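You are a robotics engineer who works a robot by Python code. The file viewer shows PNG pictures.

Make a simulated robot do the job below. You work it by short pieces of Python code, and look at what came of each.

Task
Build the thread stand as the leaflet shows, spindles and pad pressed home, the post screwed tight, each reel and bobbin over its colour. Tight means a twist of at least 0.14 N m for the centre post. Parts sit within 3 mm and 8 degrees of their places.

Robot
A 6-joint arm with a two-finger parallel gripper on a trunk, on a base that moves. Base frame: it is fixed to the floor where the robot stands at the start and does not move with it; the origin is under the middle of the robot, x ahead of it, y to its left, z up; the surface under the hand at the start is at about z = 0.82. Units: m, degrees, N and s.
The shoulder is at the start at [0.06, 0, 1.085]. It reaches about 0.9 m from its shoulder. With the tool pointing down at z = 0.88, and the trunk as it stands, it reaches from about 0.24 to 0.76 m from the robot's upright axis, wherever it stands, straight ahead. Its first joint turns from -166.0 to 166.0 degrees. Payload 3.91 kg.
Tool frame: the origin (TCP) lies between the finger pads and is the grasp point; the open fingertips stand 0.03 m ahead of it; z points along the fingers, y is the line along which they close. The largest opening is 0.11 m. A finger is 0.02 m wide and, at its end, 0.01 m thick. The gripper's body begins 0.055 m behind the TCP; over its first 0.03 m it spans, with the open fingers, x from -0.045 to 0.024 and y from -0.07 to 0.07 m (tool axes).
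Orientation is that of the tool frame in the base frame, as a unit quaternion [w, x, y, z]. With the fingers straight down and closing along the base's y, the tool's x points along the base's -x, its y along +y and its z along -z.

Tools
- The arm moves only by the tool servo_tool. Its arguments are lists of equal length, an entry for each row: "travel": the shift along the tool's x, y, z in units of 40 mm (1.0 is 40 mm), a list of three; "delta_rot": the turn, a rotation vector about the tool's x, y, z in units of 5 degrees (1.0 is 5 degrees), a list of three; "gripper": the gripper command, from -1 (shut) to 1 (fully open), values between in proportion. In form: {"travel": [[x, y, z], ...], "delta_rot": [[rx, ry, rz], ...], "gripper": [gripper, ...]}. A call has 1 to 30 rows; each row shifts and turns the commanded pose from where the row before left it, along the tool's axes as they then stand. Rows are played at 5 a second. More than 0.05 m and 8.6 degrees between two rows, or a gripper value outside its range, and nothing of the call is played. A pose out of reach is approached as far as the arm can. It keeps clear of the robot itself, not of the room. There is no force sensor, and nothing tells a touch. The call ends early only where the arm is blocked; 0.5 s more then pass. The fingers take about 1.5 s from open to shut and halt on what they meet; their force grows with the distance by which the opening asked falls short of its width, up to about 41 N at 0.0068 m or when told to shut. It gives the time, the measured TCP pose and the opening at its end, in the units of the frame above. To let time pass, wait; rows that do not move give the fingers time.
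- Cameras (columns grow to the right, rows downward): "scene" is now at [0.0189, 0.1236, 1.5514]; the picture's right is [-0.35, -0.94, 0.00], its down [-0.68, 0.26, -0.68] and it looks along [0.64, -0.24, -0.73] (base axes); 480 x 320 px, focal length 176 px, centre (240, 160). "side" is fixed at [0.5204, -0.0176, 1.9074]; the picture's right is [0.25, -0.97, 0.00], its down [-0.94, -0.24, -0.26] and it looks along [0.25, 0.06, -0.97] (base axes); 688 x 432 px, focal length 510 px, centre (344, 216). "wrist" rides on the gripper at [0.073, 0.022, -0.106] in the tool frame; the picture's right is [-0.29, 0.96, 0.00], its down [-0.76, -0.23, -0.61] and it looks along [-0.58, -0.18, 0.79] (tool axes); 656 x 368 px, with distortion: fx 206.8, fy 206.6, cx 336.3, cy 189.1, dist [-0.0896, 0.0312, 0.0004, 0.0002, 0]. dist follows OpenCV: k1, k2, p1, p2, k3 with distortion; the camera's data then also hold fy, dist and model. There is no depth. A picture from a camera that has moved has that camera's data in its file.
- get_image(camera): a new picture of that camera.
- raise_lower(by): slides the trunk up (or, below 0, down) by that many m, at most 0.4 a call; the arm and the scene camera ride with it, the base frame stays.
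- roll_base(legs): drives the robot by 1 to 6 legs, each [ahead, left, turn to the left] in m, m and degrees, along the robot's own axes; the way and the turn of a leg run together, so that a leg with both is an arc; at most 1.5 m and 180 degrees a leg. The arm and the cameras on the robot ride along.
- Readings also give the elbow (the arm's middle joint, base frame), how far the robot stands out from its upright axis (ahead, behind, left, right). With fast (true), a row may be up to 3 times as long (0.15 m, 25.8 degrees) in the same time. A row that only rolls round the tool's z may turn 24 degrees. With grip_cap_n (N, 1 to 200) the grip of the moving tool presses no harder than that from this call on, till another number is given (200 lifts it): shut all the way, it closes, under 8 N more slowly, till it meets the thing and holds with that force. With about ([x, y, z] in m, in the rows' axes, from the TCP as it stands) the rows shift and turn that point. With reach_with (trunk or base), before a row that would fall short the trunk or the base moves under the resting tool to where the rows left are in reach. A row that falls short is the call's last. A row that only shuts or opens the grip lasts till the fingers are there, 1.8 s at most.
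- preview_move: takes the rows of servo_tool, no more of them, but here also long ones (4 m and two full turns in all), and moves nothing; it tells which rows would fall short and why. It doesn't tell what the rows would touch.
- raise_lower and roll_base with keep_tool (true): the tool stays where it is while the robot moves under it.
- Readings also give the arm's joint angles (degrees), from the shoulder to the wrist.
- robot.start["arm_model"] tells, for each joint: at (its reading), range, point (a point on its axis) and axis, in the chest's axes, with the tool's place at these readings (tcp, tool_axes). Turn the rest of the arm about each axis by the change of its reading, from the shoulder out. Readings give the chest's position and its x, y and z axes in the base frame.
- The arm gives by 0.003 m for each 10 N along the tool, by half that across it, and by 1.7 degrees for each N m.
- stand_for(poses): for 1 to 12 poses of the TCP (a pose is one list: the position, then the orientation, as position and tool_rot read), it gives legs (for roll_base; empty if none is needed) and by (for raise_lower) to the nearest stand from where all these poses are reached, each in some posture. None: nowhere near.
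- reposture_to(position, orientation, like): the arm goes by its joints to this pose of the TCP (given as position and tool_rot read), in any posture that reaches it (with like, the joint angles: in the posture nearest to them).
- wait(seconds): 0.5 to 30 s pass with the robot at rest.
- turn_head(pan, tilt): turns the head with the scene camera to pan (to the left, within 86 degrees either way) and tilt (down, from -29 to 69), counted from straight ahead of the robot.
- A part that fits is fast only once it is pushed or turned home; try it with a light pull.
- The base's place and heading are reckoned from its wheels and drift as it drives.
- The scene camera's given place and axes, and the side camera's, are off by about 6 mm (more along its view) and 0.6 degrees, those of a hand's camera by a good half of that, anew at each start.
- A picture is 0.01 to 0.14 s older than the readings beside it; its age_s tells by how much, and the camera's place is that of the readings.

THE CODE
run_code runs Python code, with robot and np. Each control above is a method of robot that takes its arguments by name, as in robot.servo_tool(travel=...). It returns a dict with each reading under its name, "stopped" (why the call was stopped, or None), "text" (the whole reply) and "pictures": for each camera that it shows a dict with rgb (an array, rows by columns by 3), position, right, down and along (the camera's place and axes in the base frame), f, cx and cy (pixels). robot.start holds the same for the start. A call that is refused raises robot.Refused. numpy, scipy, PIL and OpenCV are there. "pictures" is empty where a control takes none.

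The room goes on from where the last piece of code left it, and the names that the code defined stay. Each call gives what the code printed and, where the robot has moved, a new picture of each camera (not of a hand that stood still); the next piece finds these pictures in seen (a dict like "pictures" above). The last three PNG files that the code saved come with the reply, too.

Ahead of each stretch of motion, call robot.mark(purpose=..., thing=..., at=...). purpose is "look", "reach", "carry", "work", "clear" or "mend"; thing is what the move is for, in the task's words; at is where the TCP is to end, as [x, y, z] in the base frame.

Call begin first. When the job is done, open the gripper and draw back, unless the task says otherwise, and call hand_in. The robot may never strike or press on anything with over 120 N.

Request:
begin()

```text
The code runs in /workdir/runs/start0.
t: 0.0
position: [0.3661, -0.1535, 1.1068]
tool_rot: [0.0, -0.001, 1.0, 0.0]
width: 0.1098
joint angles: [26.9, 10.2, 0.0, 98.6, 0.0, 71.2, -26.9]
elbow: [0.0923, -0.0173, 1.4473]
trunk travel left (down, up): [-0.525, 0.065]
robot x, y, heading: [0.0028, -0.0003, 0.0]
stands out: [0.418, 0.296, 0.296, 0.296]
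chest position: [0.0002, 0.0015, 1.0856]
chest axes: [[1.0, 0.0, -0.0003], [0.0, 1.0, -0.0002], [0.0003, 0.0002, 1.0]]
head pan, tilt: [-20.5, 46.8]
at 0 s; pictures: scene, wrist, side
```

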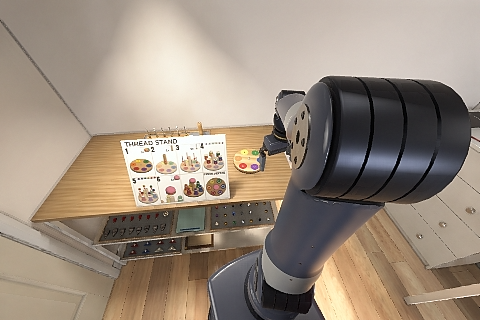

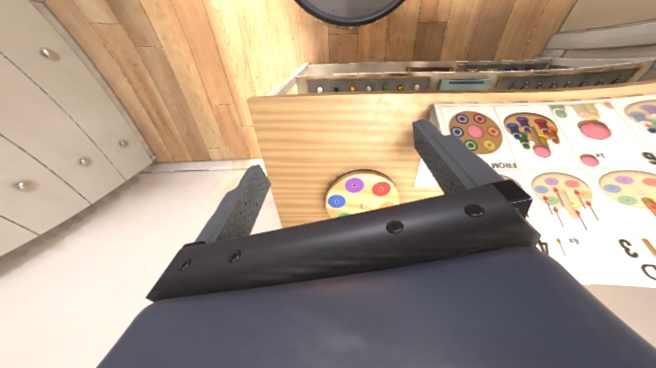

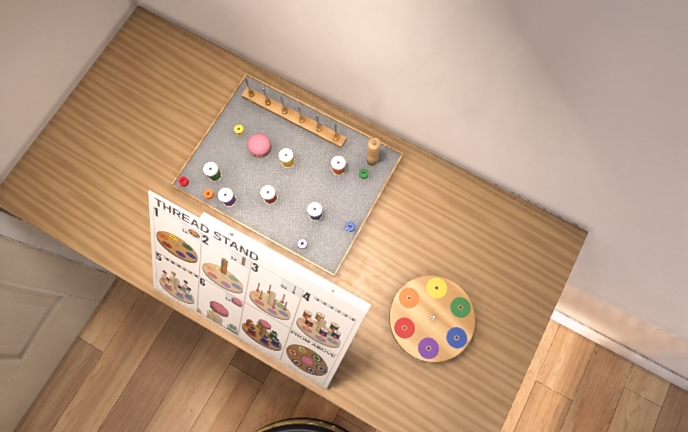

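```python
import numpy as np, cv2
from PIL import Image
print(robot.start.keys())
for k,v in robot.start.items():
    if k not in('pictures',): print(k, v)
P=robot.start['pictures']
for k,v in P.items(): print(k,{a:b for a,b in v.items() if a!='rgb'})
def crop(pic,x0,y0,x1,y1,s,name):
    im=pic['rgb'] if isinstance(pic,dict) else pic
    c=np.asarray(im)[y0:y1,x0:x1]
    c=cv2.resize(c,None,fx=s,fy=s,interpolation=cv2.INTER_CUBIC)
    Image.fromarray(c).save(name)
crop(P['scene'],110,115,280,220,7,'a.png')
crop(P['side'],140,180,380,400,5,'b.png')
crop(P['side'],160,60,420,290,5,'c.png')
```

```text
dict_keys(['stopped', 'text', 't', 'position', 'tool_rot', 'width', 'joint angles', 'elbow', 'trunk travel left (down, up)', 'robot x, y, heading', 'stands out', 'chest position', 'chest axes', 'head pan, tilt', 'pictures', 'arm_model'])
stopped None
text t: 0.0
position: [0.3661, -0.1535, 1.1068]
tool_rot: [0.0, -0.001, 1.0, 0.0]
width: 0.1098
joint angles: [26.9, 10.2, 0.0, 98.6, 0.0, 71.2, -26.9]
elbow: [0.0923, -0.0173, 1.4473]
trunk travel left (down, up): [-0.525, 0.065]
robot x, y, heading: [0.0028, -0.0003, 0.0]
stands out: [0.418, 0.296, 0.296, 0.296]
chest position: [0.0002, 0.0015, 1.0856]
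chest axes: [[1.0, 0.0, -0.0003], [0.0, 1.0, -0.0002], [0.0003, 0.0002, 1.0]]
head pan, tilt: [-20.5, 46.8]
t 0.0
position [0.3661, -0.1535, 1.1068]
tool_rot [0.0, -0.001, 1.0, 0.0]
width 0.1098
joint angles [26.9, 10.2, 0.0, 98.6, 0.0, 71.2, -26.9]
elbow [0.0923, -0.0173, 1.4473]
trunk travel left (down, up) [-0.525, 0.065]
robot x, y, heading [0.0028, -0.0003, 0.0]
stands out [0.418, 0.296, 0.296, 0.296]
chest position [0.0002, 0.0015, 1.0856]
chest axes [[1.0, 0.0, -0.0003], [0.0, 1.0, -0.0002], [0.0003, 0.0002, 1.0]]
head pan, tilt [-20.5, 46.8]
arm_model {'at': [26.94, 10.17, 0.0, 98.62, 0.0, 71.21, -26.94], 'range': [[-164.0, 164.0], [-84.0, 118.0], [0.0, 0.0], [2.0, 152.0], [-164.0, 164.0], [-115.0, 115.0], [-172.0, 172.0]], 'point': [[0.0598, -0.0002, -0.1655], [0.0597, -0.0002, 0.0002], [0.0769, -0.0089, 0.1077], [0.0906, -0.016, 0.3638], [0.1727, -0.0577, 0.3007], [0.3656, -0.1557, 0.2272], [0.3656, -0.1557, 0.1572]], 'axis': [[0.0003, 0.0002, -1.0], [0.4531, 0.8915, 0.0003], [0.0, 0.0, 0.0], [0.4531, 0.8915, 0.0003], [0.844, -0.4289, -0.322], [0.4531, 0.8915, 0.0002], [0.0002, 0.0001, -1.0]], 'slides': [False, False, False, False, False, False, False], 'tcp': [0.3656, -0.1557, 0.0222], 'tool_axes': [[-1.0, 0.0, -0.0002], [0.0, 1.0, 0.0001], [0.0002, 0.0001, -1.0]]}
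scene {'position': array([0.0189, 0.1236, 1.5514]), 'right': array([-3.506e-01, -9.365e-01,  2.000e-04]), 'down': array([-0.6824,  0.2553, -0.6849]), 'along': array([ 0.6414, -0.2403, -0.7286]), 'f': 176.3, 'cx': 240.0, 'cy': 160.0, 'age_s': 0.045}
wrist {'position': array([ 0.2941, -0.1332,  1.212 ]), 'right': array([ 2.903e-01,  9.570e-01, -7.000e-04]), 'down': array([ 0.7593, -0.2299,  0.6089]), 'along': array([ 0.5826, -0.1773, -0.7933]), 'f': 206.8, 'cx': 336.3, 'cy': 189.1, 'fy': 206.6, 'dist': array([-0.0896,  0.0312,  0.0004,  0.0002,  0.    ]), 'model': 'radial', 'age_s': 0.045}
side {'position': array([ 0.5204, -0.0176,  1.9074]), 'right': array([ 0.2481, -0.9687,  0.    ]), 'down': array([-0.9355, -0.2395, -0.2597]), 'along': array([ 0.2516,  0.0644, -0.9657]), 'f': 510.0, 'cx': 344.0, 'cy': 216.0, 'age_s': 0.052}
at 0 s; pictures: a.png, b.png, c.png
```

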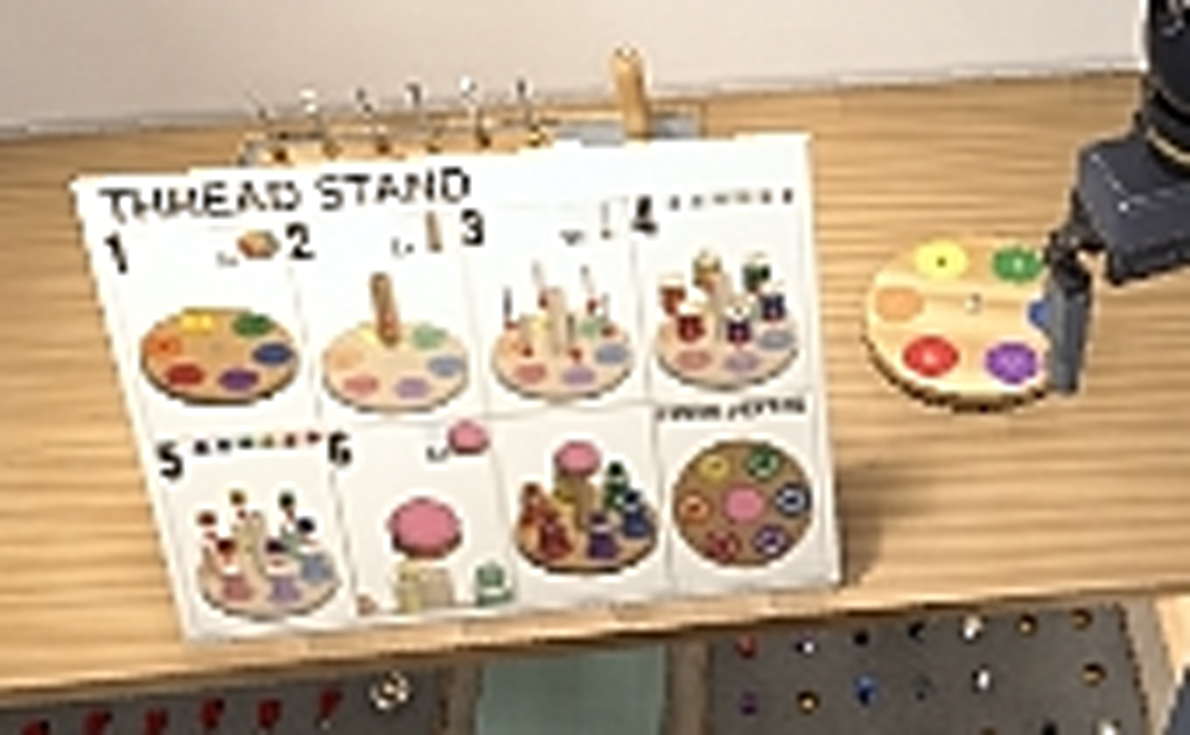

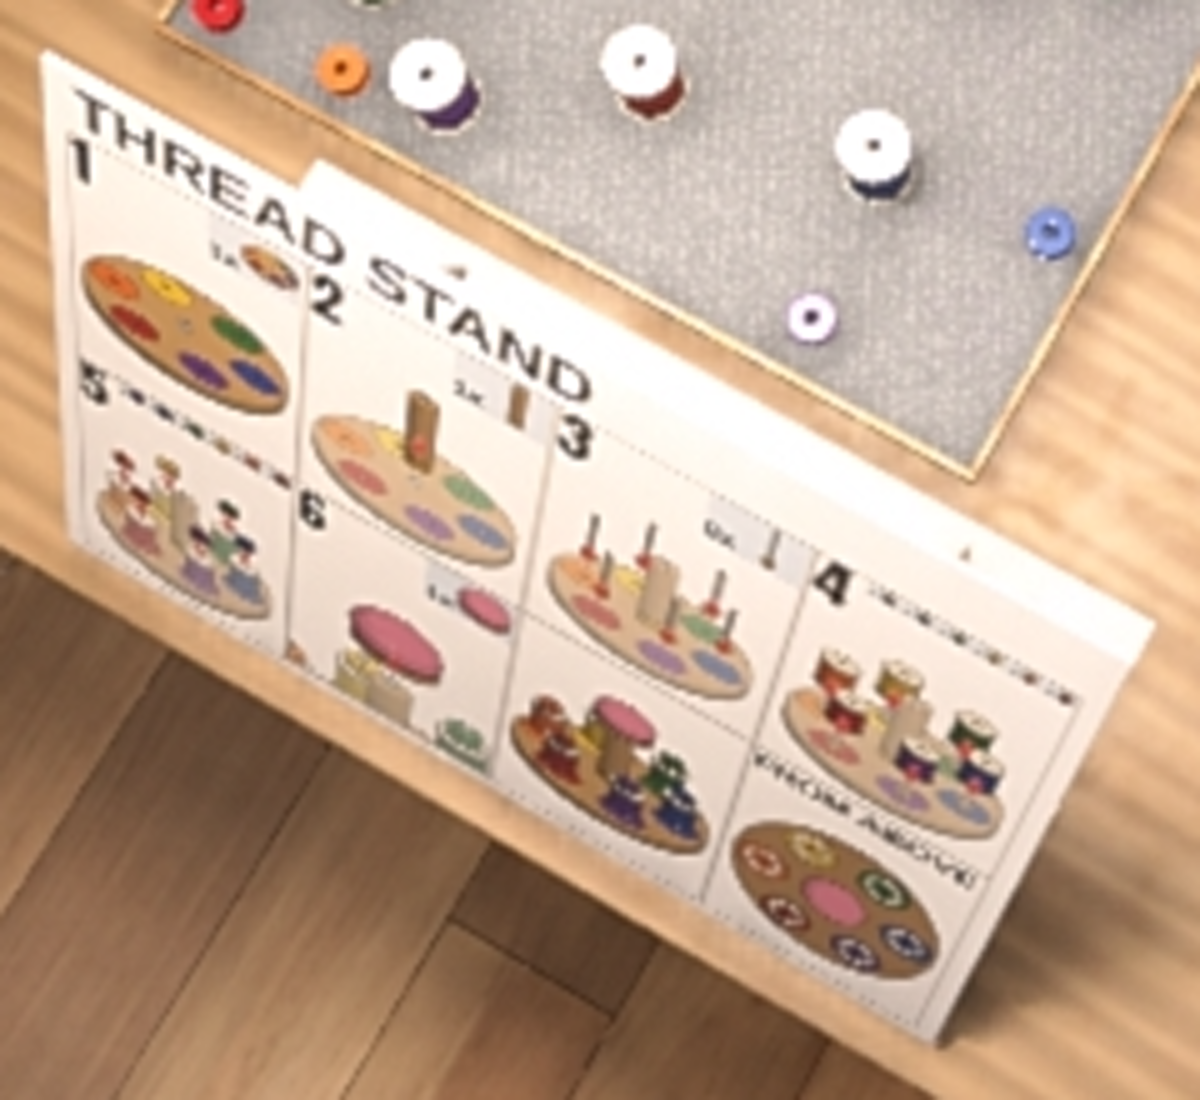

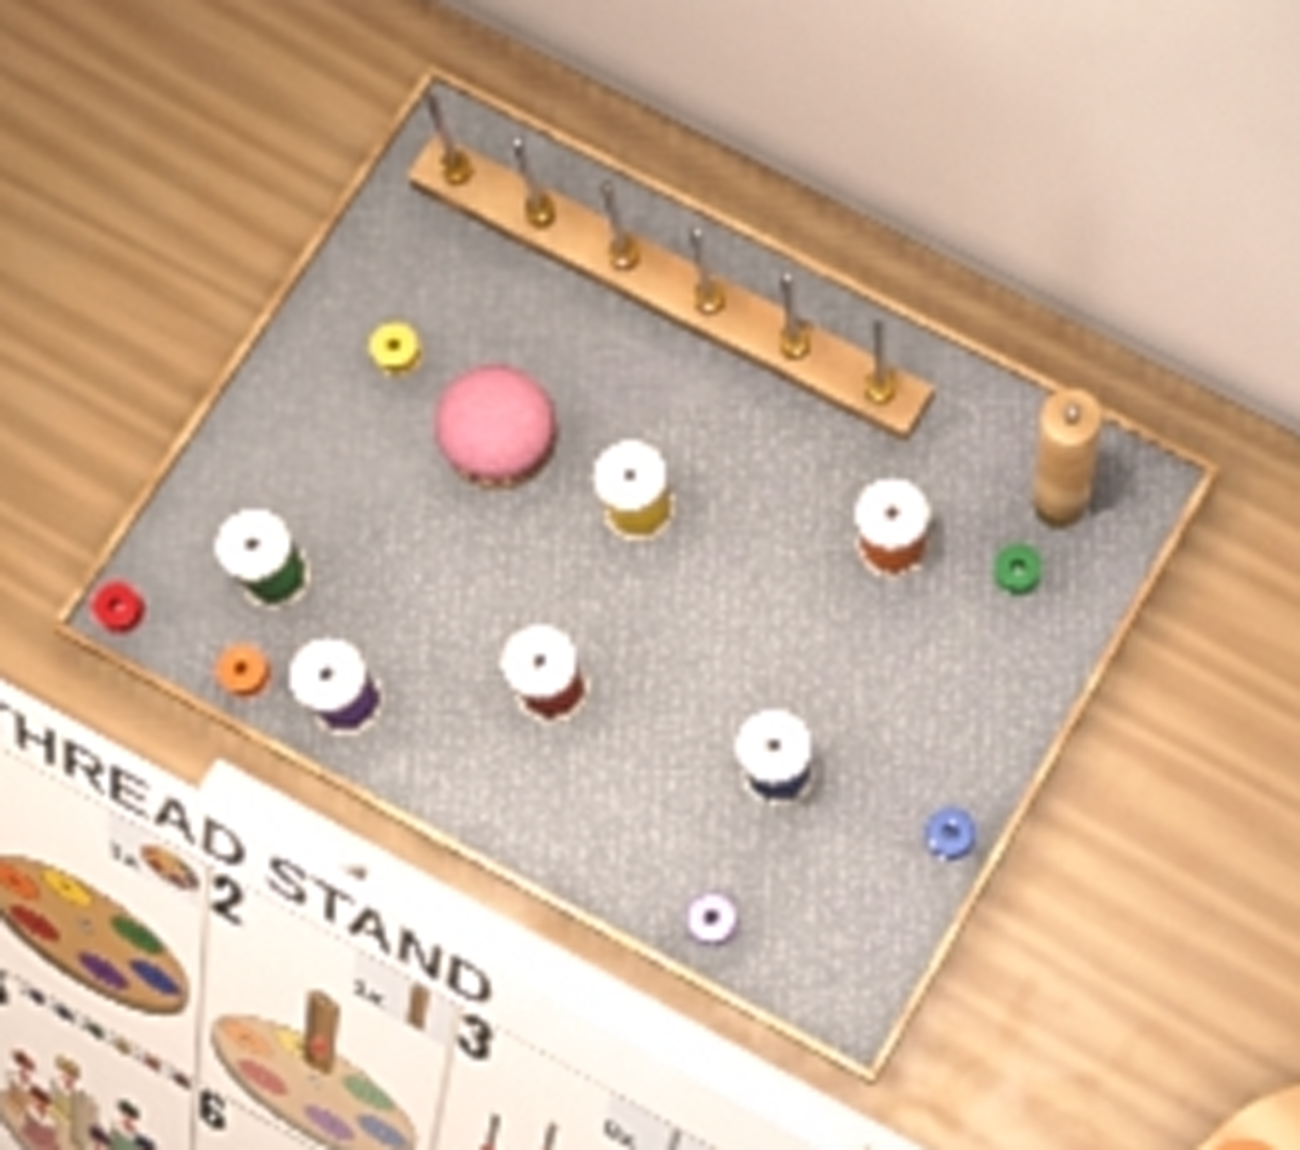

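```python
from scipy.spatial.transform import Rotation as Rot
def ray(pic,u,v):
    f=pic['f']; fy=pic.get('fy',f)
    if 'dist' in pic:
        K=np.array([[f,0,pic['cx']],[0,fy,pic['cy']],[0,0,1.]])
        x,y=cv2.undistortPointsIter(np.array([[[u,v]]],float),K,np.array(pic['dist'],float),None,None,(3,100,1e-10))[0,0]
    else:
        x=(u-pic['cx'])/f; y=(v-pic['cy'])/fy
    d=np.array(pic['right'])*x+np.array(pic['down'])*y+np.array(pic['along'])
    return np.array(pic['position'],float),d/np.linalg.norm(d)
def atz(pic,u,v,z):
    o,d=ray(pic,u,v); return o+d*(z-o[2])/d[2]
def proj(pic,p):
    p=np.atleast_2d(np.array(p,float))-np.array(pic['position'])
    Z=p@np.array(pic['along']); x=p@np.array(pic['right'])/Z; y=p@np.array(pic['down'])/Z
    if 'dist' in pic:
        k1,k2,p1,p2,k3=pic['dist']; r2=x*x+y*y; g=1+k1*r2+k2*r2*r2+k3*r2**3
        x,y=x*g+2*p1*x*y+p2*(r2+2*x*x), y*g+p1*(r2+2*y*y)+2*p2*x*y
    return np.squeeze(np.stack([x*pic['f']+pic['cx'],y*pic.get('fy',pic['f'])+pic['cy']],-1))
def tri(obs):
    A=np.zeros((3,3));b=np.zeros(3);rs=[]
    for pic,u,v in obs:
        o,d=ray(pic,u,v);M=np.eye(3)-np.outer(d,d);A+=M;b+=M@o;rs.append((o,M))
    p=np.linalg.solve(A,b)
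    return p,[float(np.linalg.norm(M@(p-o))) for o,M in rs]
np.set_printoptions(precision=4,suppress=True,linewidth=150)
im=np.asarray(P['wrist']['rgb'])[90:300,400:656][::-1,::-1]
Image.fromarray(cv2.resize(im,None,fx=5,fy=5,interpolation=cv2.INTER_CUBIC)).save('a.png')
crop(P['side'],380,265,490,372,10,'b.png')
crop(P['wrist'],310,160,410,230,12,'c.png')
S=P['side']
for n,(u,v) in dict(base=(433,317),post=(372,163),sp1=(251,93),sp6=(336,138),tA=(246,74),tB=(403,153),tC=(334,276),tD=(172,185),dA=(137,6),dB=(587,231)).items():
    print(n,atz(S,u,v,0.82))
```

```text
base [ 0.6376 -0.1802  0.82  ]
post [0.9402 0.0242 0.82  ]
sp1 [1.0406 0.3422 0.82  ]
sp6 [0.9793 0.1189 0.82  ]
tA [1.0856 0.3685 0.82  ]
tB [ 0.9815 -0.0387  0.82  ]
tC [0.6696 0.0427 0.82  ]
tD [0.7777 0.4468 0.82  ]
dA [1.1992 0.6867 0.82  ]
dB [ 0.9028 -0.4692  0.82  ]
at 0 s; pictures: a.png, b.png, c.png
```

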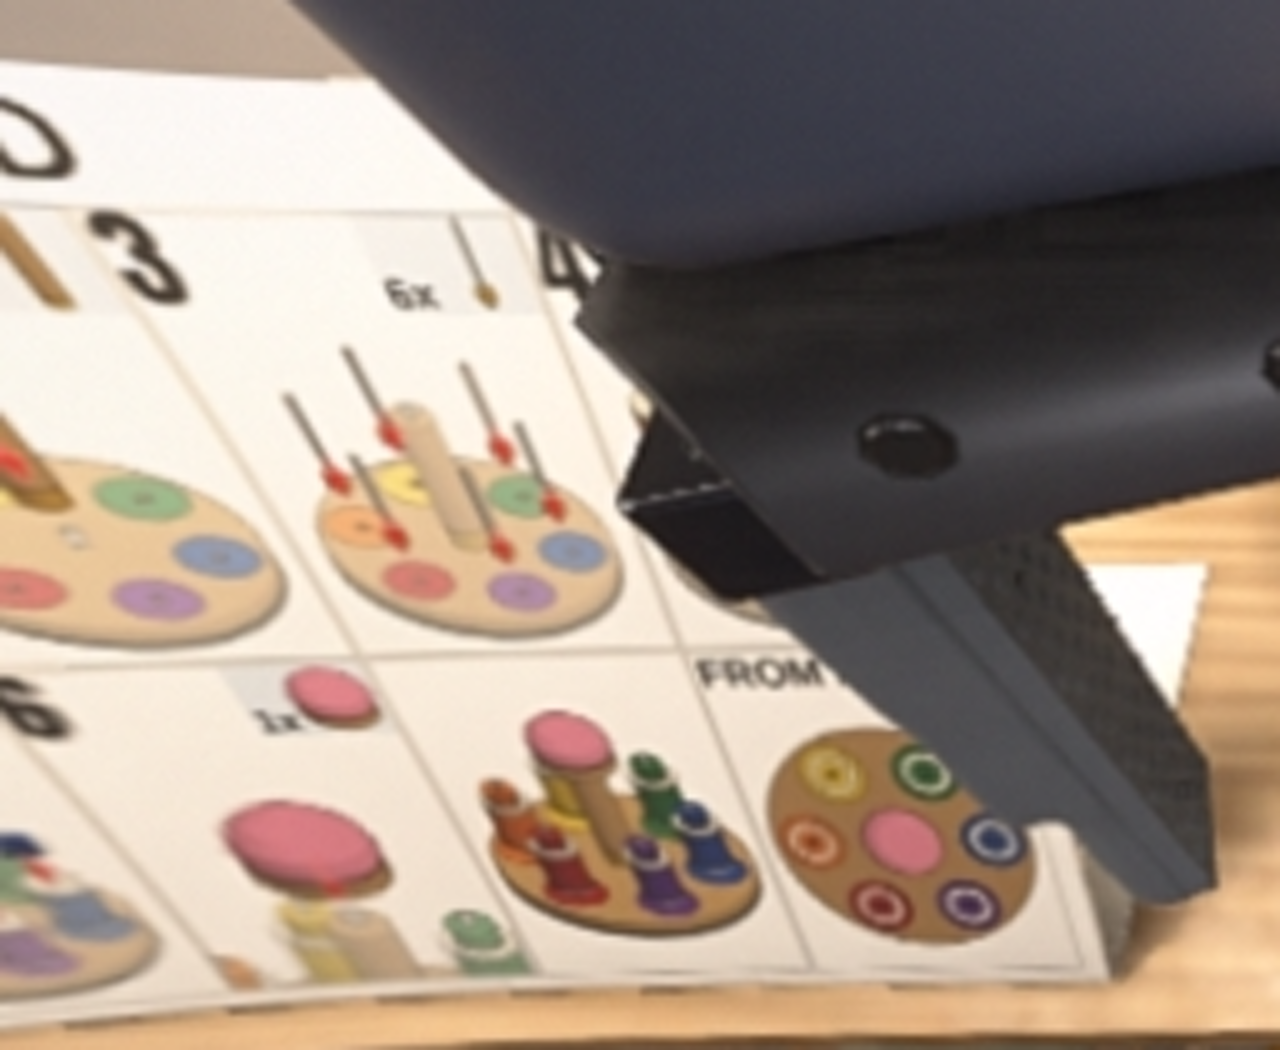

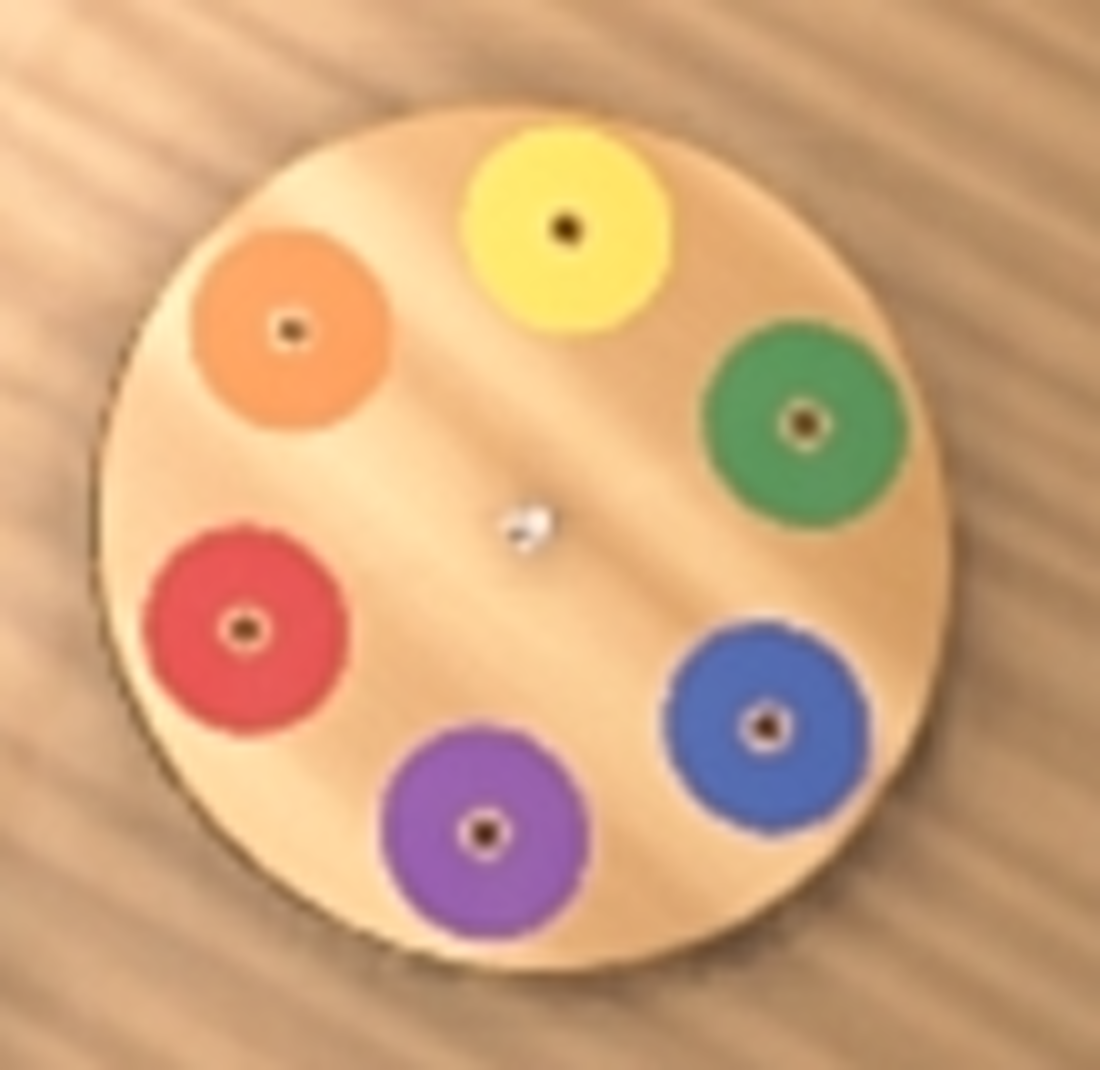

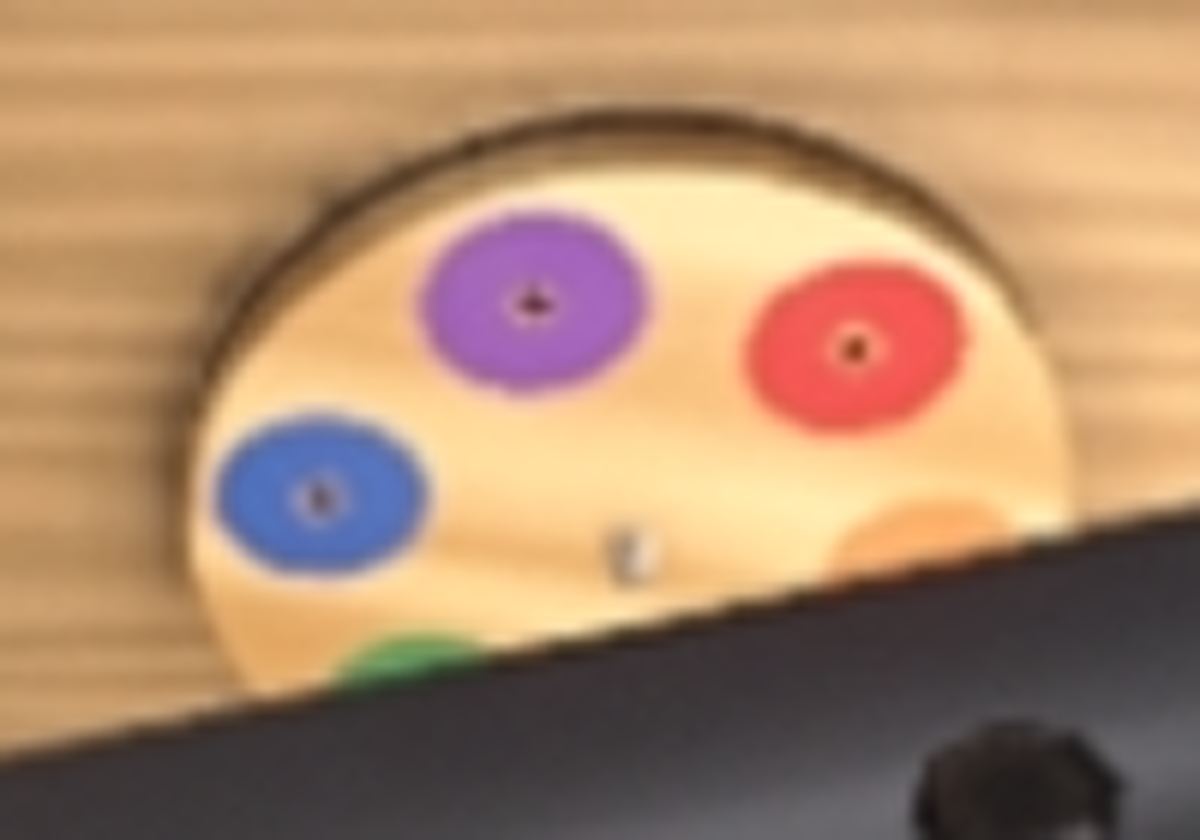

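```python
C=P['scene'];W=P['wrist']
def cp(x0,y0,s,u,v): return (x0+(u+.5)/s-.5, y0+(v+.5)/s-.5)
sd=dict(yellow=(566,228),green=(804,423),blue=(766,726),purple=(484,832),red=(245,628),orange=(291,329))
sd={k:cp(380,265,10,*v) for k,v in sd.items()}
wd=dict(blue=(320,497),purple=(535,302),red=(855,348)); wd={k:cp(310,160,12,*v) for k,v in wd.items()}
cd=dict(yellow=(941,261),green=(1018,265),purple=(1011,362),red=(930,357),orange=(897,301)); cd={k:cp(110,115,7,*v) for k,v in cd.items()}
for k in sd:
    o=[(S,*sd[k])]
    if k in wd:o.append((W,*wd[k]))
    if k in cd:o.append((C,*cd[k]))
    print(k,tri(o),atz(S,*sd[k],0.835))
    if k in wd: print('   w',atz(W,*wd[k],0.835), tri(o[:2]))
# leaflet
for n,a,b in [('TL',(72,182),(42,52)),('TR',(808,135),(1152,622)),('BR',(838,580),(938,1042)),('BL',(187,638),(72,540))]:
    print(n,tri([(C,*cp(110,115,7,*a)),(S,*cp(140,180,5,*b))]))
print('posttop',tri([(C,*cp(110,115,7,626,52)),(S,*cp(160,60,5,1072,412))]))
for n,(u,v) in dict(f1=(0,207),f2=(150,291),f3=(400,432),r1=(501,432),r2=(587,231),l=(0,184)).items(): print(n,atz(S,u,v,0.82))
for n,(u,v) in dict(FL=(31,220),FR=(283,196),BL=(91,136)).items(): print(n,atz(C,u,v,0.82))
for n,(u,v) in dict(FR=(249,98),F=(600,93),R=(282,226)).items(): print(n,atz(W,u,v,0.82))
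crop(C,0,100,330,320,4,'a.png')
crop(W,230,0,656,130,3,'b.png')
```

```text
yellow (array([ 0.6995, -0.1643,  0.8363]), [0.007610285624770358, 0.007610285624770248]) [ 0.6976 -0.1719  0.835 ]
green (array([ 0.672 , -0.221 ,  0.8374]), [0.006704682803299679, 0.0067046828032998095]) [ 0.6702 -0.228   0.835 ]
blue (array([ 0.6084, -0.2309,  0.8315]), [0.0018678459857611178, 0.001867845985761074]) [ 0.608  -0.2321  0.835 ]
   w [ 0.6053 -0.2281  0.835 ] (array([ 0.6084, -0.2309,  0.8315]), [0.0018678459857611178, 0.001867845985761074])
purple (array([ 0.5755, -0.1746,  0.8332]), [0.00658377601853564, 0.003041182862027544, 0.008561312499144791]) [ 0.5731 -0.1805  0.835 ]
   w [ 0.5707 -0.1752  0.835 ] (array([ 0.5731, -0.1782,  0.8323]), [0.0026997303607504903, 0.002699730360750615])
red (array([ 0.6031, -0.1181,  0.8332]), [0.006982871539499734, 0.002128079848654664, 0.008296488347821047]) [ 0.6007 -0.1245  0.835 ]
   w [ 0.5991 -0.119   0.835 ] (array([ 0.6002, -0.1217,  0.8346]), [0.0028743781337329864, 0.002874378133732986])
orange (array([ 0.6639, -0.1125,  0.8417]), [0.007643487766192572, 0.007643487766192671]) [ 0.6627 -0.1205  0.835 ]
TL (array([0.6966, 0.3785, 1.0852]), [0.00783036233809155, 0.00783036233809166])
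TR (array([ 0.6068, -0.0336,  1.0729]), [0.0059293606593941155, 0.005929360659394096])
BR (array([0.4483, 0.0072, 0.8229]), [0.009025636945786661, 0.009025636945786605])
BL (array([0.5501, 0.4132, 0.8306]), [0.009306622112363093, 0.009306622112363315])
posttop (array([0.9446, 0.0339, 0.9316]), [0.007255150095008454, 0.007255150095008449])
f1 [0.6344 0.7993 0.82  ]
f2 [0.5417 0.4131 0.82  ]
f3 [ 0.4018 -0.1626  0.82  ]
r1 [ 0.4514 -0.3565  0.82  ]
r2 [ 0.9028 -0.4692  0.82  ]
l [0.6841 0.8217 0.82  ]
FL [0.646  0.8511 0.82  ]
FR [ 0.3697 -0.2273  0.82  ]
BL [1.205  0.7179 0.82  ]
FR [ 0.3345 -0.3126  0.82  ]
F [0.5091 0.3052 0.82  ]
R [ 0.6626 -0.4041  0.82  ]
at 0 s; pictures: a.png, b.png
```

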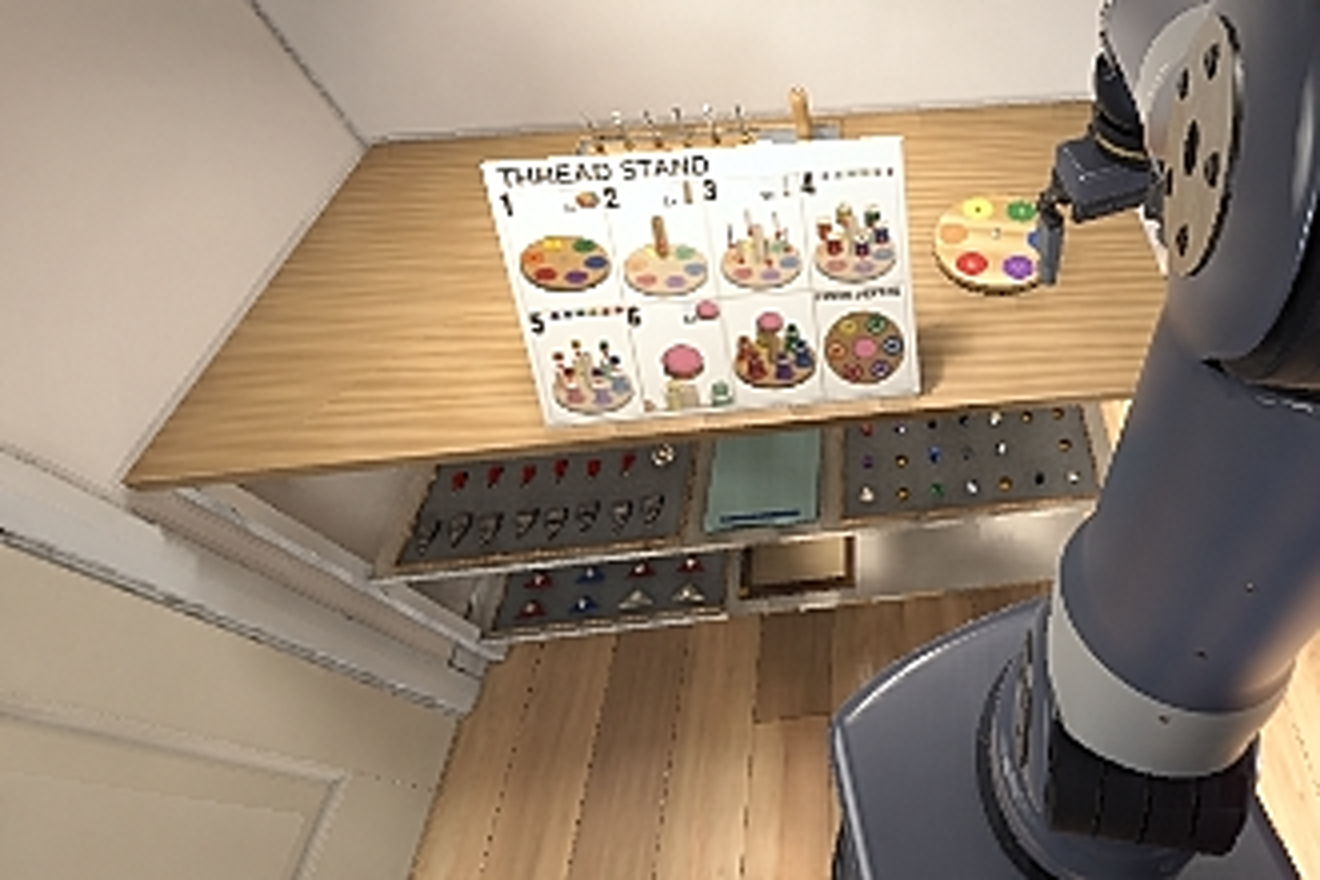

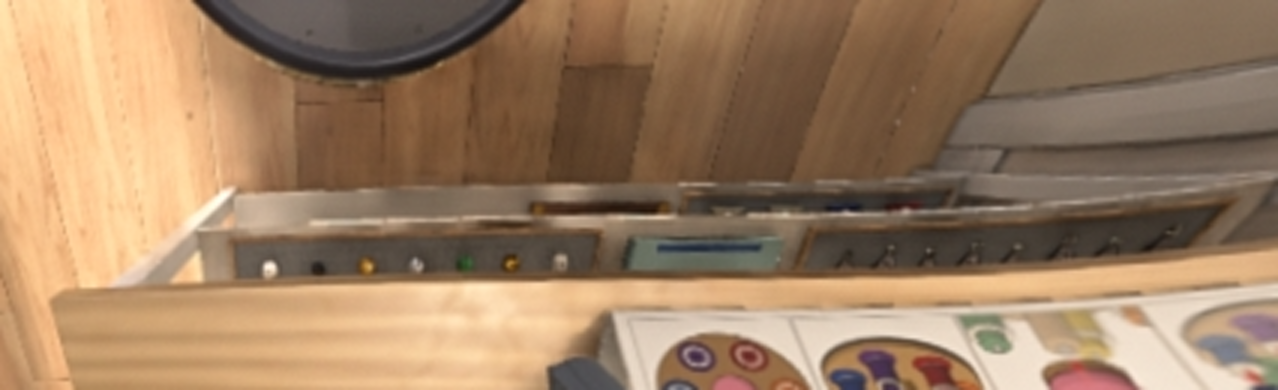

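```python
a=atz(S,137,6,.82);b=atz(S,587,231,.82)
T_=(a-b)/np.linalg.norm(a-b); N_=np.array([T_[1],-T_[0],0]); print(T_,N_,np.degrees(np.arctan2(N_[1],N_[0])))
def nt(p): return np.array([p@N_,p@T_,p[2]])
def line2(o1,o2):
    o,d=ray(*o1);p,e=ray(*o2)
    o,d,p,e=[nt(x)[[0,2]] for x in (o,d,p,e)]
    s=np.linalg.solve(np.array([d,-e]).T,p-o);return o+s[0]*d
print('table edge',line2((C,*cp(0,100,4,700,433)),(W,*cp(230,0,3,700,281))))
print('mid shelf',line2((C,*cp(0,100,4,760,541)),(W,*cp(230,0,3,700,213))))
print('bottom shelf',line2((C,*cp(0,100,4,790,612)),(W,*cp(230,0,3,600,185))))
print('pen',tri([(C,*cp(0,100,4,800,514)),(W,*cp(230,0,3,660,247))]))
print('robot base edge',atz(W,349,26,0.2),atz(W,349,26,0.3),atz(W,349,26,0.1))
parts=dict(post_b=(1060,505,.825),post_t=(1072,412,.93),pad=(494,420,.85),
 r_yellow=(630,475,.865),r_orange=(892,513,.865),r_green=(252,544,.865),r_purple=(326,674,.865),r_red=(539,660,.865),r_blue=(773,745,.865),
 b_yellow=(394,345,.835),b_green=(1018,567,.835),b_red=(117,605,.835),b_orange=(241,668,.835),b_purple=(711,917,.835),b_blue=(951,831,.835),
 s1=(456,168,.84),s2=(540,212,.84),s3=(623,254,.84),s4=(709,298,.84),s5=(794,343,.84),s6=(880,388,.84))
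PP={}
for k,(u,v,z) in parts.items():
    PP[k]=atz(S,*cp(160,60,5,u,v),z);print(k,PP[k],nt(PP[k]))
# heights from vertical lines
def height(pic,ub,vb,zb,ut,vt):
    p=atz(pic,ub,vb,zb);o,d=ray(pic,ut,vt);s=((p-o)[:2]@d[:2])/(d[:2]@d[:2]);return (o+s*d)[2]
for b_,t_ in [((456,168),(433,96)),((540,212),(518,143)),((623,254),(607,184)),((709,298),(697,232)),((794,343),(787,277)),((880,388),(878,322))]:
    print(height(S,*cp(160,60,5,*b_),.84,*cp(160,60,5,*t_)))
print('reel',height(S,*cp(160,60,5,273,571),.825,*cp(160,60,5,252,544)),height(S,*cp(160,60,5,346,698),.825,*cp(160,60,5,326,674)),height(S,*cp(160,60,5,638,508),.825,*cp(160,60,5,630,475)))
print('post',height(S,*cp(160,60,5,1060,500),.825,*cp(160,60,5,1071,416)))
for p in [(0.6966, 0.3785, 1.0852),(0.6068, -0.0336,  1.0729),(0.4483, 0.0072, 0.8229),(0.5501, 0.4132, 0.8306),(0.636,-0.175,.835)]: print(nt(np.array(p)))
print(nt(a),nt(b))
```

```text
[0.2484 0.9687 0.    ] [ 0.9687 -0.2484  0.    ] -14.384074794595243
table edge [0.4096 0.8146]
mid shelf [0.4197 0.4607]
bottom shelf [0.4275 0.0844]
pen (array([0.5241, 0.2035, 0.4515]), [0.0019473518974554458, 0.0019473518974553901])
robot base edge [ 0.272  -0.0748  0.2   ] [ 0.2742 -0.0806  0.3   ] [ 0.2698 -0.069   0.1   ]
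post_b [0.9437 0.0263 0.825 ] [0.9076 0.2599 0.825 ]
post_t [0.9437 0.0268 0.93  ] [0.9075 0.2604 0.93  ]
pad [0.9106 0.2795 0.85  ] [0.8126 0.497  0.85  ]
r_yellow [0.895  0.2101 0.865 ] [0.8148 0.4259 0.865 ]
r_orange [0.9063 0.0947 0.865 ] [0.8544 0.3169 0.865 ]
r_green [0.8235 0.3603 0.865 ] [0.7082 0.5535 0.865 ]
r_purple [0.7751 0.311  0.865 ] [0.6735 0.4938 0.865 ]
r_red [0.8037 0.2244 0.865 ] [0.7228 0.4171 0.865 ]
r_blue [0.792  0.1173 0.865 ] [0.7381 0.3104 0.865 ]
b_yellow [0.9401 0.3387 0.835 ] [0.8265 0.5616 0.835 ]
b_green [0.9065 0.0371 0.835 ] [0.8689 0.2611 0.835 ]
b_red [0.79   0.4201 0.835 ] [0.6608 0.6032 0.835 ]
b_orange [0.7757 0.3576 0.835 ] [0.6626 0.5391 0.835 ]
b_purple [0.7192 0.1268 0.835 ] [0.6651 0.3015 0.835 ]
b_blue [0.7816 0.0363 0.835 ] [0.7481 0.2293 0.835 ]
s1 [1.0304 0.3359 0.84  ] [0.9146 0.5813 0.84  ]
s2 [1.0185 0.2917 0.84  ] [0.9141 0.5356 0.84  ]
s3 [1.0076 0.2488 0.84  ] [0.9142 0.4913 0.84  ]
s4 [0.9961 0.2046 0.84  ] [0.9141 0.4457 0.84  ]
s5 [0.9842 0.1612 0.84  ] [0.9133 0.4006 0.84  ]
s6 [0.9725 0.1177 0.84  ] [0.9128 0.3556 0.84  ]
0.9035428841879809
0.9036552059709284
0.9058506018574692
0.9044146351796873
0.9064674232898089
0.9087685894747239
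reel 0.8605194685365638 0.8617580722415208 0.8641938227178487
post 0.9203996603161518
[0.5807 0.5397 1.0852]
[0.5961 0.1182 1.0729]
[0.4325 0.1183 0.8229]
[0.4302 0.5369 0.8306]
[ 0.6595 -0.0115  0.835 ]
[0.9911 0.9631 0.82  ] [ 0.9911 -0.2302  0.82  ]
at 0 s; pictures: none, as the robot has not moved
```

```python
from scipy.optimize import least_squares
AM=robot.start['arm_model']
q0=np.array(AM['at']);pts0=np.array(AM['point']);ax0=np.array(AM['axis']);RNG=np.array(AM['range'])
def fk(q):
    R=np.eye(3);p=np.zeros(3);out=[]
    for i in range(7):
        out.append(R@pts0[i]+p)
        if i==2: continue
        Ri=Rot.from_rotvec(ax0[i]/np.linalg.norm(ax0[i])*np.radians(q[i]-q0[i])).as_matrix()
        p=R@(pts0[i]-Ri@pts0[i])+p;R=R@Ri
    return R@np.array(AM['tcp'])+p,R@np.array(AM['tool_axes']).T,np.array(out)
def ik(p,R,chest,Rc,qs=None):
    pl=Rc.T@(p-chest);Rl=Rc.T@R
    if qs is None: qs=np.array([-np.degrees(np.arctan2(pl[1],pl[0]-.06)),60,0,50,0,60,0.])
    idx=[0,1,3,4,5,6]
    def f(x):
        q=np.zeros(7);q[idx]=x;a,b,_=fk(q)
        return np.r_[(a-pl)*100,Rot.from_matrix(b.T@Rl).as_rotvec()*20]
    r=least_squares(f,np.clip(qs[idx],RNG[idx,0]+.01,RNG[idx,1]-.01),bounds=(RNG[idx,0],RNG[idx,1]))
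    q=np.zeros(7);q[idx]=r.x
    return q,np.linalg.norm(r.fun)/100,(fk(q)[2]@Rc.T+chest)
Z_=np.array([0,0,1.])
def xyz(n,t,z): return n*N_+t*T_+z*Z_
AZ0=np.degrees(np.arctan2(N_[1],N_[0]))
def ori(az,tilt):
    # az: heading (deg, from table normal, left +) toward which the camera looks; tilt>0: fingers lean that way
    return (Rot.from_euler('z',az+AZ0,degrees=True)*Rot.from_euler('y',180-tilt,degrees=True)).as_matrix()
def segd(a,b,c,d):
    s=np.linspace(0,1,60)[:,None];A=a+(b-a)*s
    u=np.clip((A-c)@(d-c)/((d-c)@(d-c)),0,1)[:,None]
    return np.linalg.norm(A-(c+(d-c)*u),axis=1).min()
LT=(xyz(.583,.118,1.082),xyz(.583,.54,1.082))
def test(name,g,az,tilt,chest,Rc,ahead=0.015):
    R=ori(az,tilt);p=g-R[:,2]*ahead
    q,e,J=ik(p,R,chest,Rc)
    print(f'{name:9s} az{az:4.0f} tilt{tilt:4.0f} err {e*1000:.1f} q',np.round(q),'reach %.3f'%np.linalg.norm(J[5]-J[1]),'fore %.3f hand %.3f'%(segd(J[4],J[5],*LT),segd(J[5],p,*LT)))
print(ori(-AZ0,0),ori(-AZ0,30))
Rc=Rot.from_euler('z',AZ0,degrees=True).as_matrix()
H0={k:atz(S,*sd[k],.834)+np.array([0,.003,0]) for k in sd}
for tr in (0.35,):
    ch=xyz(.103,tr,1.15);sh=ch+.06*N_
    def azof(p): d=nt(p)-nt(sh);return np.degrees(np.arctan2(d[1],d[0]))
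    for k,z,tl in [('post_t',.9,22),('s6',.89,25),('s4',.89,25),('s2',.89,30),('s1',.89,30),('pad',.84,0),('r_orange',.85,10),('r_yellow',.85,0),('r_green',.85,0),('r_red',.85,0),('r_blue',.85,0),('r_purple',.85,-15),('b_green',.84,15),('b_yellow',.84,10),('b_blue',.84,0),('b_red',.84,-15),('b_orange',.84,-15),('b_purple',.84,-15)]:
        g=PP[k].copy();g[2]=z;test(k,g,azof(g),tl,ch,Rc)
    for k in H0:
        g=H0[k].copy();g[2]=.865;test(k,g,azof(g),0,ch,Rc)
```

```text
[[-1.  0.  0.]
 [ 0.  1.  0.]
 [-0.  0. -1.]] [[-0.866  0.     0.5  ]
 [ 0.     1.     0.   ]
 [-0.5    0.    -0.866]]
post_t    az  -7 tilt  22 err 0.0 q [ 7. 82.  0. 26. -0. 51.  0.] reach 0.669 fore 0.094 hand 0.244
s6        az   0 tilt  25 err 0.0 q [-0. 81.  0. 30. -0. 44.  0.] reach 0.660 fore 0.092 hand 0.237
s4        az   7 tilt  25 err 0.0 q [-7. 82.  0. 27. -0. 46.  0.] reach 0.667 fore 0.086 hand 0.239
s2        az  14 tilt  30 err 0.0 q [-14.  83.   0.  26.  -0.  40.   0.] reach 0.668 fore 0.076 hand 0.224
s1        az  17 tilt  30 err 0.0 q [-17.  87.   0.  19.  -0.  44.   0.] reach 0.680 fore 0.063 hand 0.227
pad       az  13 tilt   0 err 0.0 q [-13.  86.   0.  24.   0.  70.   0.] reach 0.673 fore 0.060 hand 0.231
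r_orange  az  -3 tilt  10 err 0.0 q [ 3. 83.  0. 31. -0. 57.  0.] reach 0.660 fore 0.078 hand 0.234
r_yellow  az   7 tilt   0 err 0.0 q [-7. 83.  0. 30. -0. 68.  0.] reach 0.661 fore 0.078 hand 0.232
r_green   az  20 tilt   0 err 0.0 q [-20.  71.   0.  57.   0.  53.   0.] reach 0.588 fore 0.070 hand 0.126
r_red     az   7 tilt   0 err 0.0 q [-7. 69.  0. 62. -0. 50.  0.] reach 0.570 fore 0.082 hand 0.140
r_blue    az  -4 tilt   0 err 0.0 q [ 4. 70.  0. 58. -0. 52.  0.] reach 0.582 fore 0.087 hand 0.156
r_purple  az  16 tilt -15 err 0.0 q [-16.  72.   0.  55.   0.  68.   0.] reach 0.594 fore 0.074 hand 0.146
b_green   az  -7 tilt  15 err 0.0 q [ 7. 84.  0. 29. -0. 51.  0.] reach 0.662 fore 0.066 hand 0.231
b_yellow  az  18 tilt  10 err 0.0 q [-18.  85.   0.  28.   0.  57.   0.] reach 0.665 fore 0.059 hand 0.209
b_blue    az -12 tilt   0 err 0.0 q [12. 74.  0. 52. -0. 55.  0.] reach 0.604 fore 0.079 hand 0.167
b_red     az  27 tilt -15 err 0.0 q [-27.  77.   0.  45.   0.  72.   0.] reach 0.624 fore 0.062 hand 0.159
b_orange  az  21 tilt -15 err 0.0 q [-21.  74.   0.  53.   0.  68.   0.] reach 0.600 fore 0.061 hand 0.137
b_purple  az  -6 tilt -15 err 0.0 q [ 5. 70.  0. 62.  0. 63.  0.] reach 0.570 fore 0.072 hand 0.142
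yellow    az -32 tilt   0 err 0.0 q [32. 80.  0. 33. -0. 67.  0.] reach 0.654 fore 0.073 hand 0.173
green     az -37 tilt   0 err 0.0 q [36. 86.  0. 21. -0. 74.  0.] reach 0.678 fore 0.086 hand 0.209
blue      az -41 tilt   0 err 0.0 q [41. 78.  0. 37. -0. 65.  0.] reach 0.644 fore 0.126 hand 0.199
purple    az -41 tilt   0 err 0.0 q [41. 69.  0. 58. -0. 53.  0.] reach 0.582 fore 0.122 hand 0.149
red       az -35 tilt   0 err 0.0 q [35. 65.  0. 66. -0. 49.  0.] reach 0.555 fore 0.074 hand 0.091
orange    az -30 tilt   0 err 0.0 q [30. 70.  0. 55. -0. 55.  0.] reach 0.594 fore 0.067 hand 0.111
at 0 s; pictures: none, as the robot has not moved
```

```python
robot.mark(purpose="reach",thing="centre post",at=[float(x) for x in PP['post_t']])
r=robot.raise_lower(by=0.065);print(r['text'])
tgt=xyz(.10,.345,0)[:2]-np.array([0.0028,-0.0003])
h=np.radians(AZ0);c,s=np.cos(-h/2),np.sin(-h/2)
al=np.array([[c,-s],[s,c]])@tgt/(np.sin(h/2)/(h/2));print(al)
r=robot.roll_base(legs=[[float(al[0]),float(al[1]),float(AZ0)]]);print(r['text'])
print(nt(np.array([*r['robot x, y, heading'][:2],0])))
```

```text
t: 1.4
position: [0.3671, -0.1554, 1.1709]
tool_rot: [0.0, -0.001, 1.0, 0.0]
width: 0.1098
joint angles: [26.9, 10.1, 0.0, 98.3, 0.0, 71.6, -26.9]
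elbow: [0.0889, -0.0179, 1.511]
trunk travel left (down, up): [-0.59, 0.0]
robot x, y, heading: [0.0028, -0.0003, 0.0]
stands out: [0.419, 0.296, 0.296, 0.296]
chest position: [0.0003, 0.0014, 1.1477]
chest axes: [[1.0, 0.0, -0.0002], [0.0, 1.0, -0.0002], [0.0002, 0.0002, 1.0]]
head pan, tilt: [-20.5, 46.8]
[0.14   0.3306]
t: 3.9
position: [0.4957, 0.065, 1.1728]
tool_rot: [0.0, 0.126, 0.992, -0.001]
width: 0.1098
joint angles: [27.0, 10.0, 0.0, 98.3, 0.0, 71.7, -26.9]
elbow: [0.261, 0.2723, 1.5117]
trunk travel left (down, up): [-0.587, 0.003]
robot x, y, heading: [0.1793, 0.3091, -14.6]
stands out: [0.418, 0.296, 0.296, 0.296]
chest position: [0.1802, 0.3079, 1.148]
chest axes: [[0.9683, -0.2498, -0.0003], [0.2498, 0.9683, -0.0002], [0.0003, 0.0002, 1.0]]
head pan, tilt: [-20.5, 46.8]
[0.0969 0.344  0.    ]
at 4 s; pictures: scene, wrist, side
```

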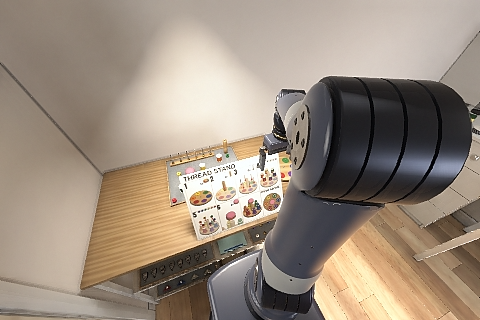

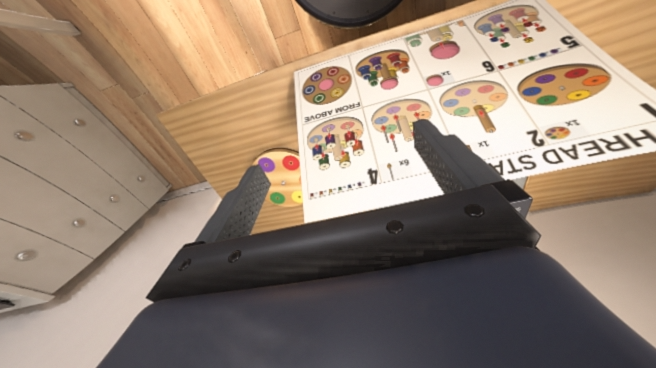

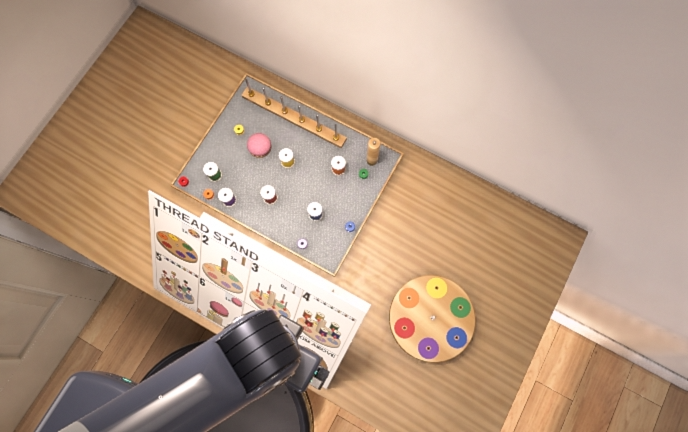

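```python
W1=seen['wrist'];S1=seen['side'];C1=seen['scene'];r1=r
# rectify leaflet
def rect(pic,o,ex,ey,w,h,res):
    X,Y=np.meshgrid(np.arange(0,w,res),np.arange(0,h,res))
    p=o+X[...,None]*ex+Y[...,None]*ey
    uv=proj(pic,p.reshape(-1,3)).reshape(*X.shape,2).astype(np.float32)
    return cv2.remap(np.asarray(pic['rgb']),uv[...,0],uv[...,1],cv2.INTER_CUBIC)
o=xyz(.59,.56,1.095);ey=xyz(.431,0,.823)-xyz(.583,0,1.082);ey/=np.linalg.norm(ey)
Image.fromarray(rect(W1,o,-T_,ey,.46,.33,.0003)).save('a.png')
im=np.asarray(S1['rgb']).copy()
Rc=np.array(r['chest axes']);ch=np.array(r['chest position'])
J=fk(np.array(r['joint angles']))[2]@Rc+ch
print(J, fk(np.array(r['joint angles']))[0]@Rc+ch)
im=cv2.resize(im[270:432,30:380],None,fx=4,fy=4,interpolation=cv2.INTER_CUBIC)
for p in J[3:]:
    u=(proj(S1,p)-[30,270]+.5)*4;cv2.circle(im,tuple(int(x) for x in u),5,(255,0,0),-1)
    print((p-S1['position'])@S1['along']/510/4*1000,'mm/px')
Image.fromarray(im).save('b.png')
crop(C1,150,80,320,250,7,'c.png')
```

```text
[[0.238  0.2927 0.9825]
 [0.238  0.2928 1.1482]
 [0.2522 0.2803 1.2557]
 [0.2632 0.2705 1.5119]
 [0.3326 0.2092 1.4496]
 [0.4952 0.0655 1.3779]
 [0.4952 0.0655 1.3079]] [0.4951 0.0655 1.1729]
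0.16460899601027232 mm/px
0.2007366271853848 mm/px
0.25018930722052196 mm/px
0.28332303970781425 mm/px
at 4 s; pictures: a.png, b.png, c.png
```

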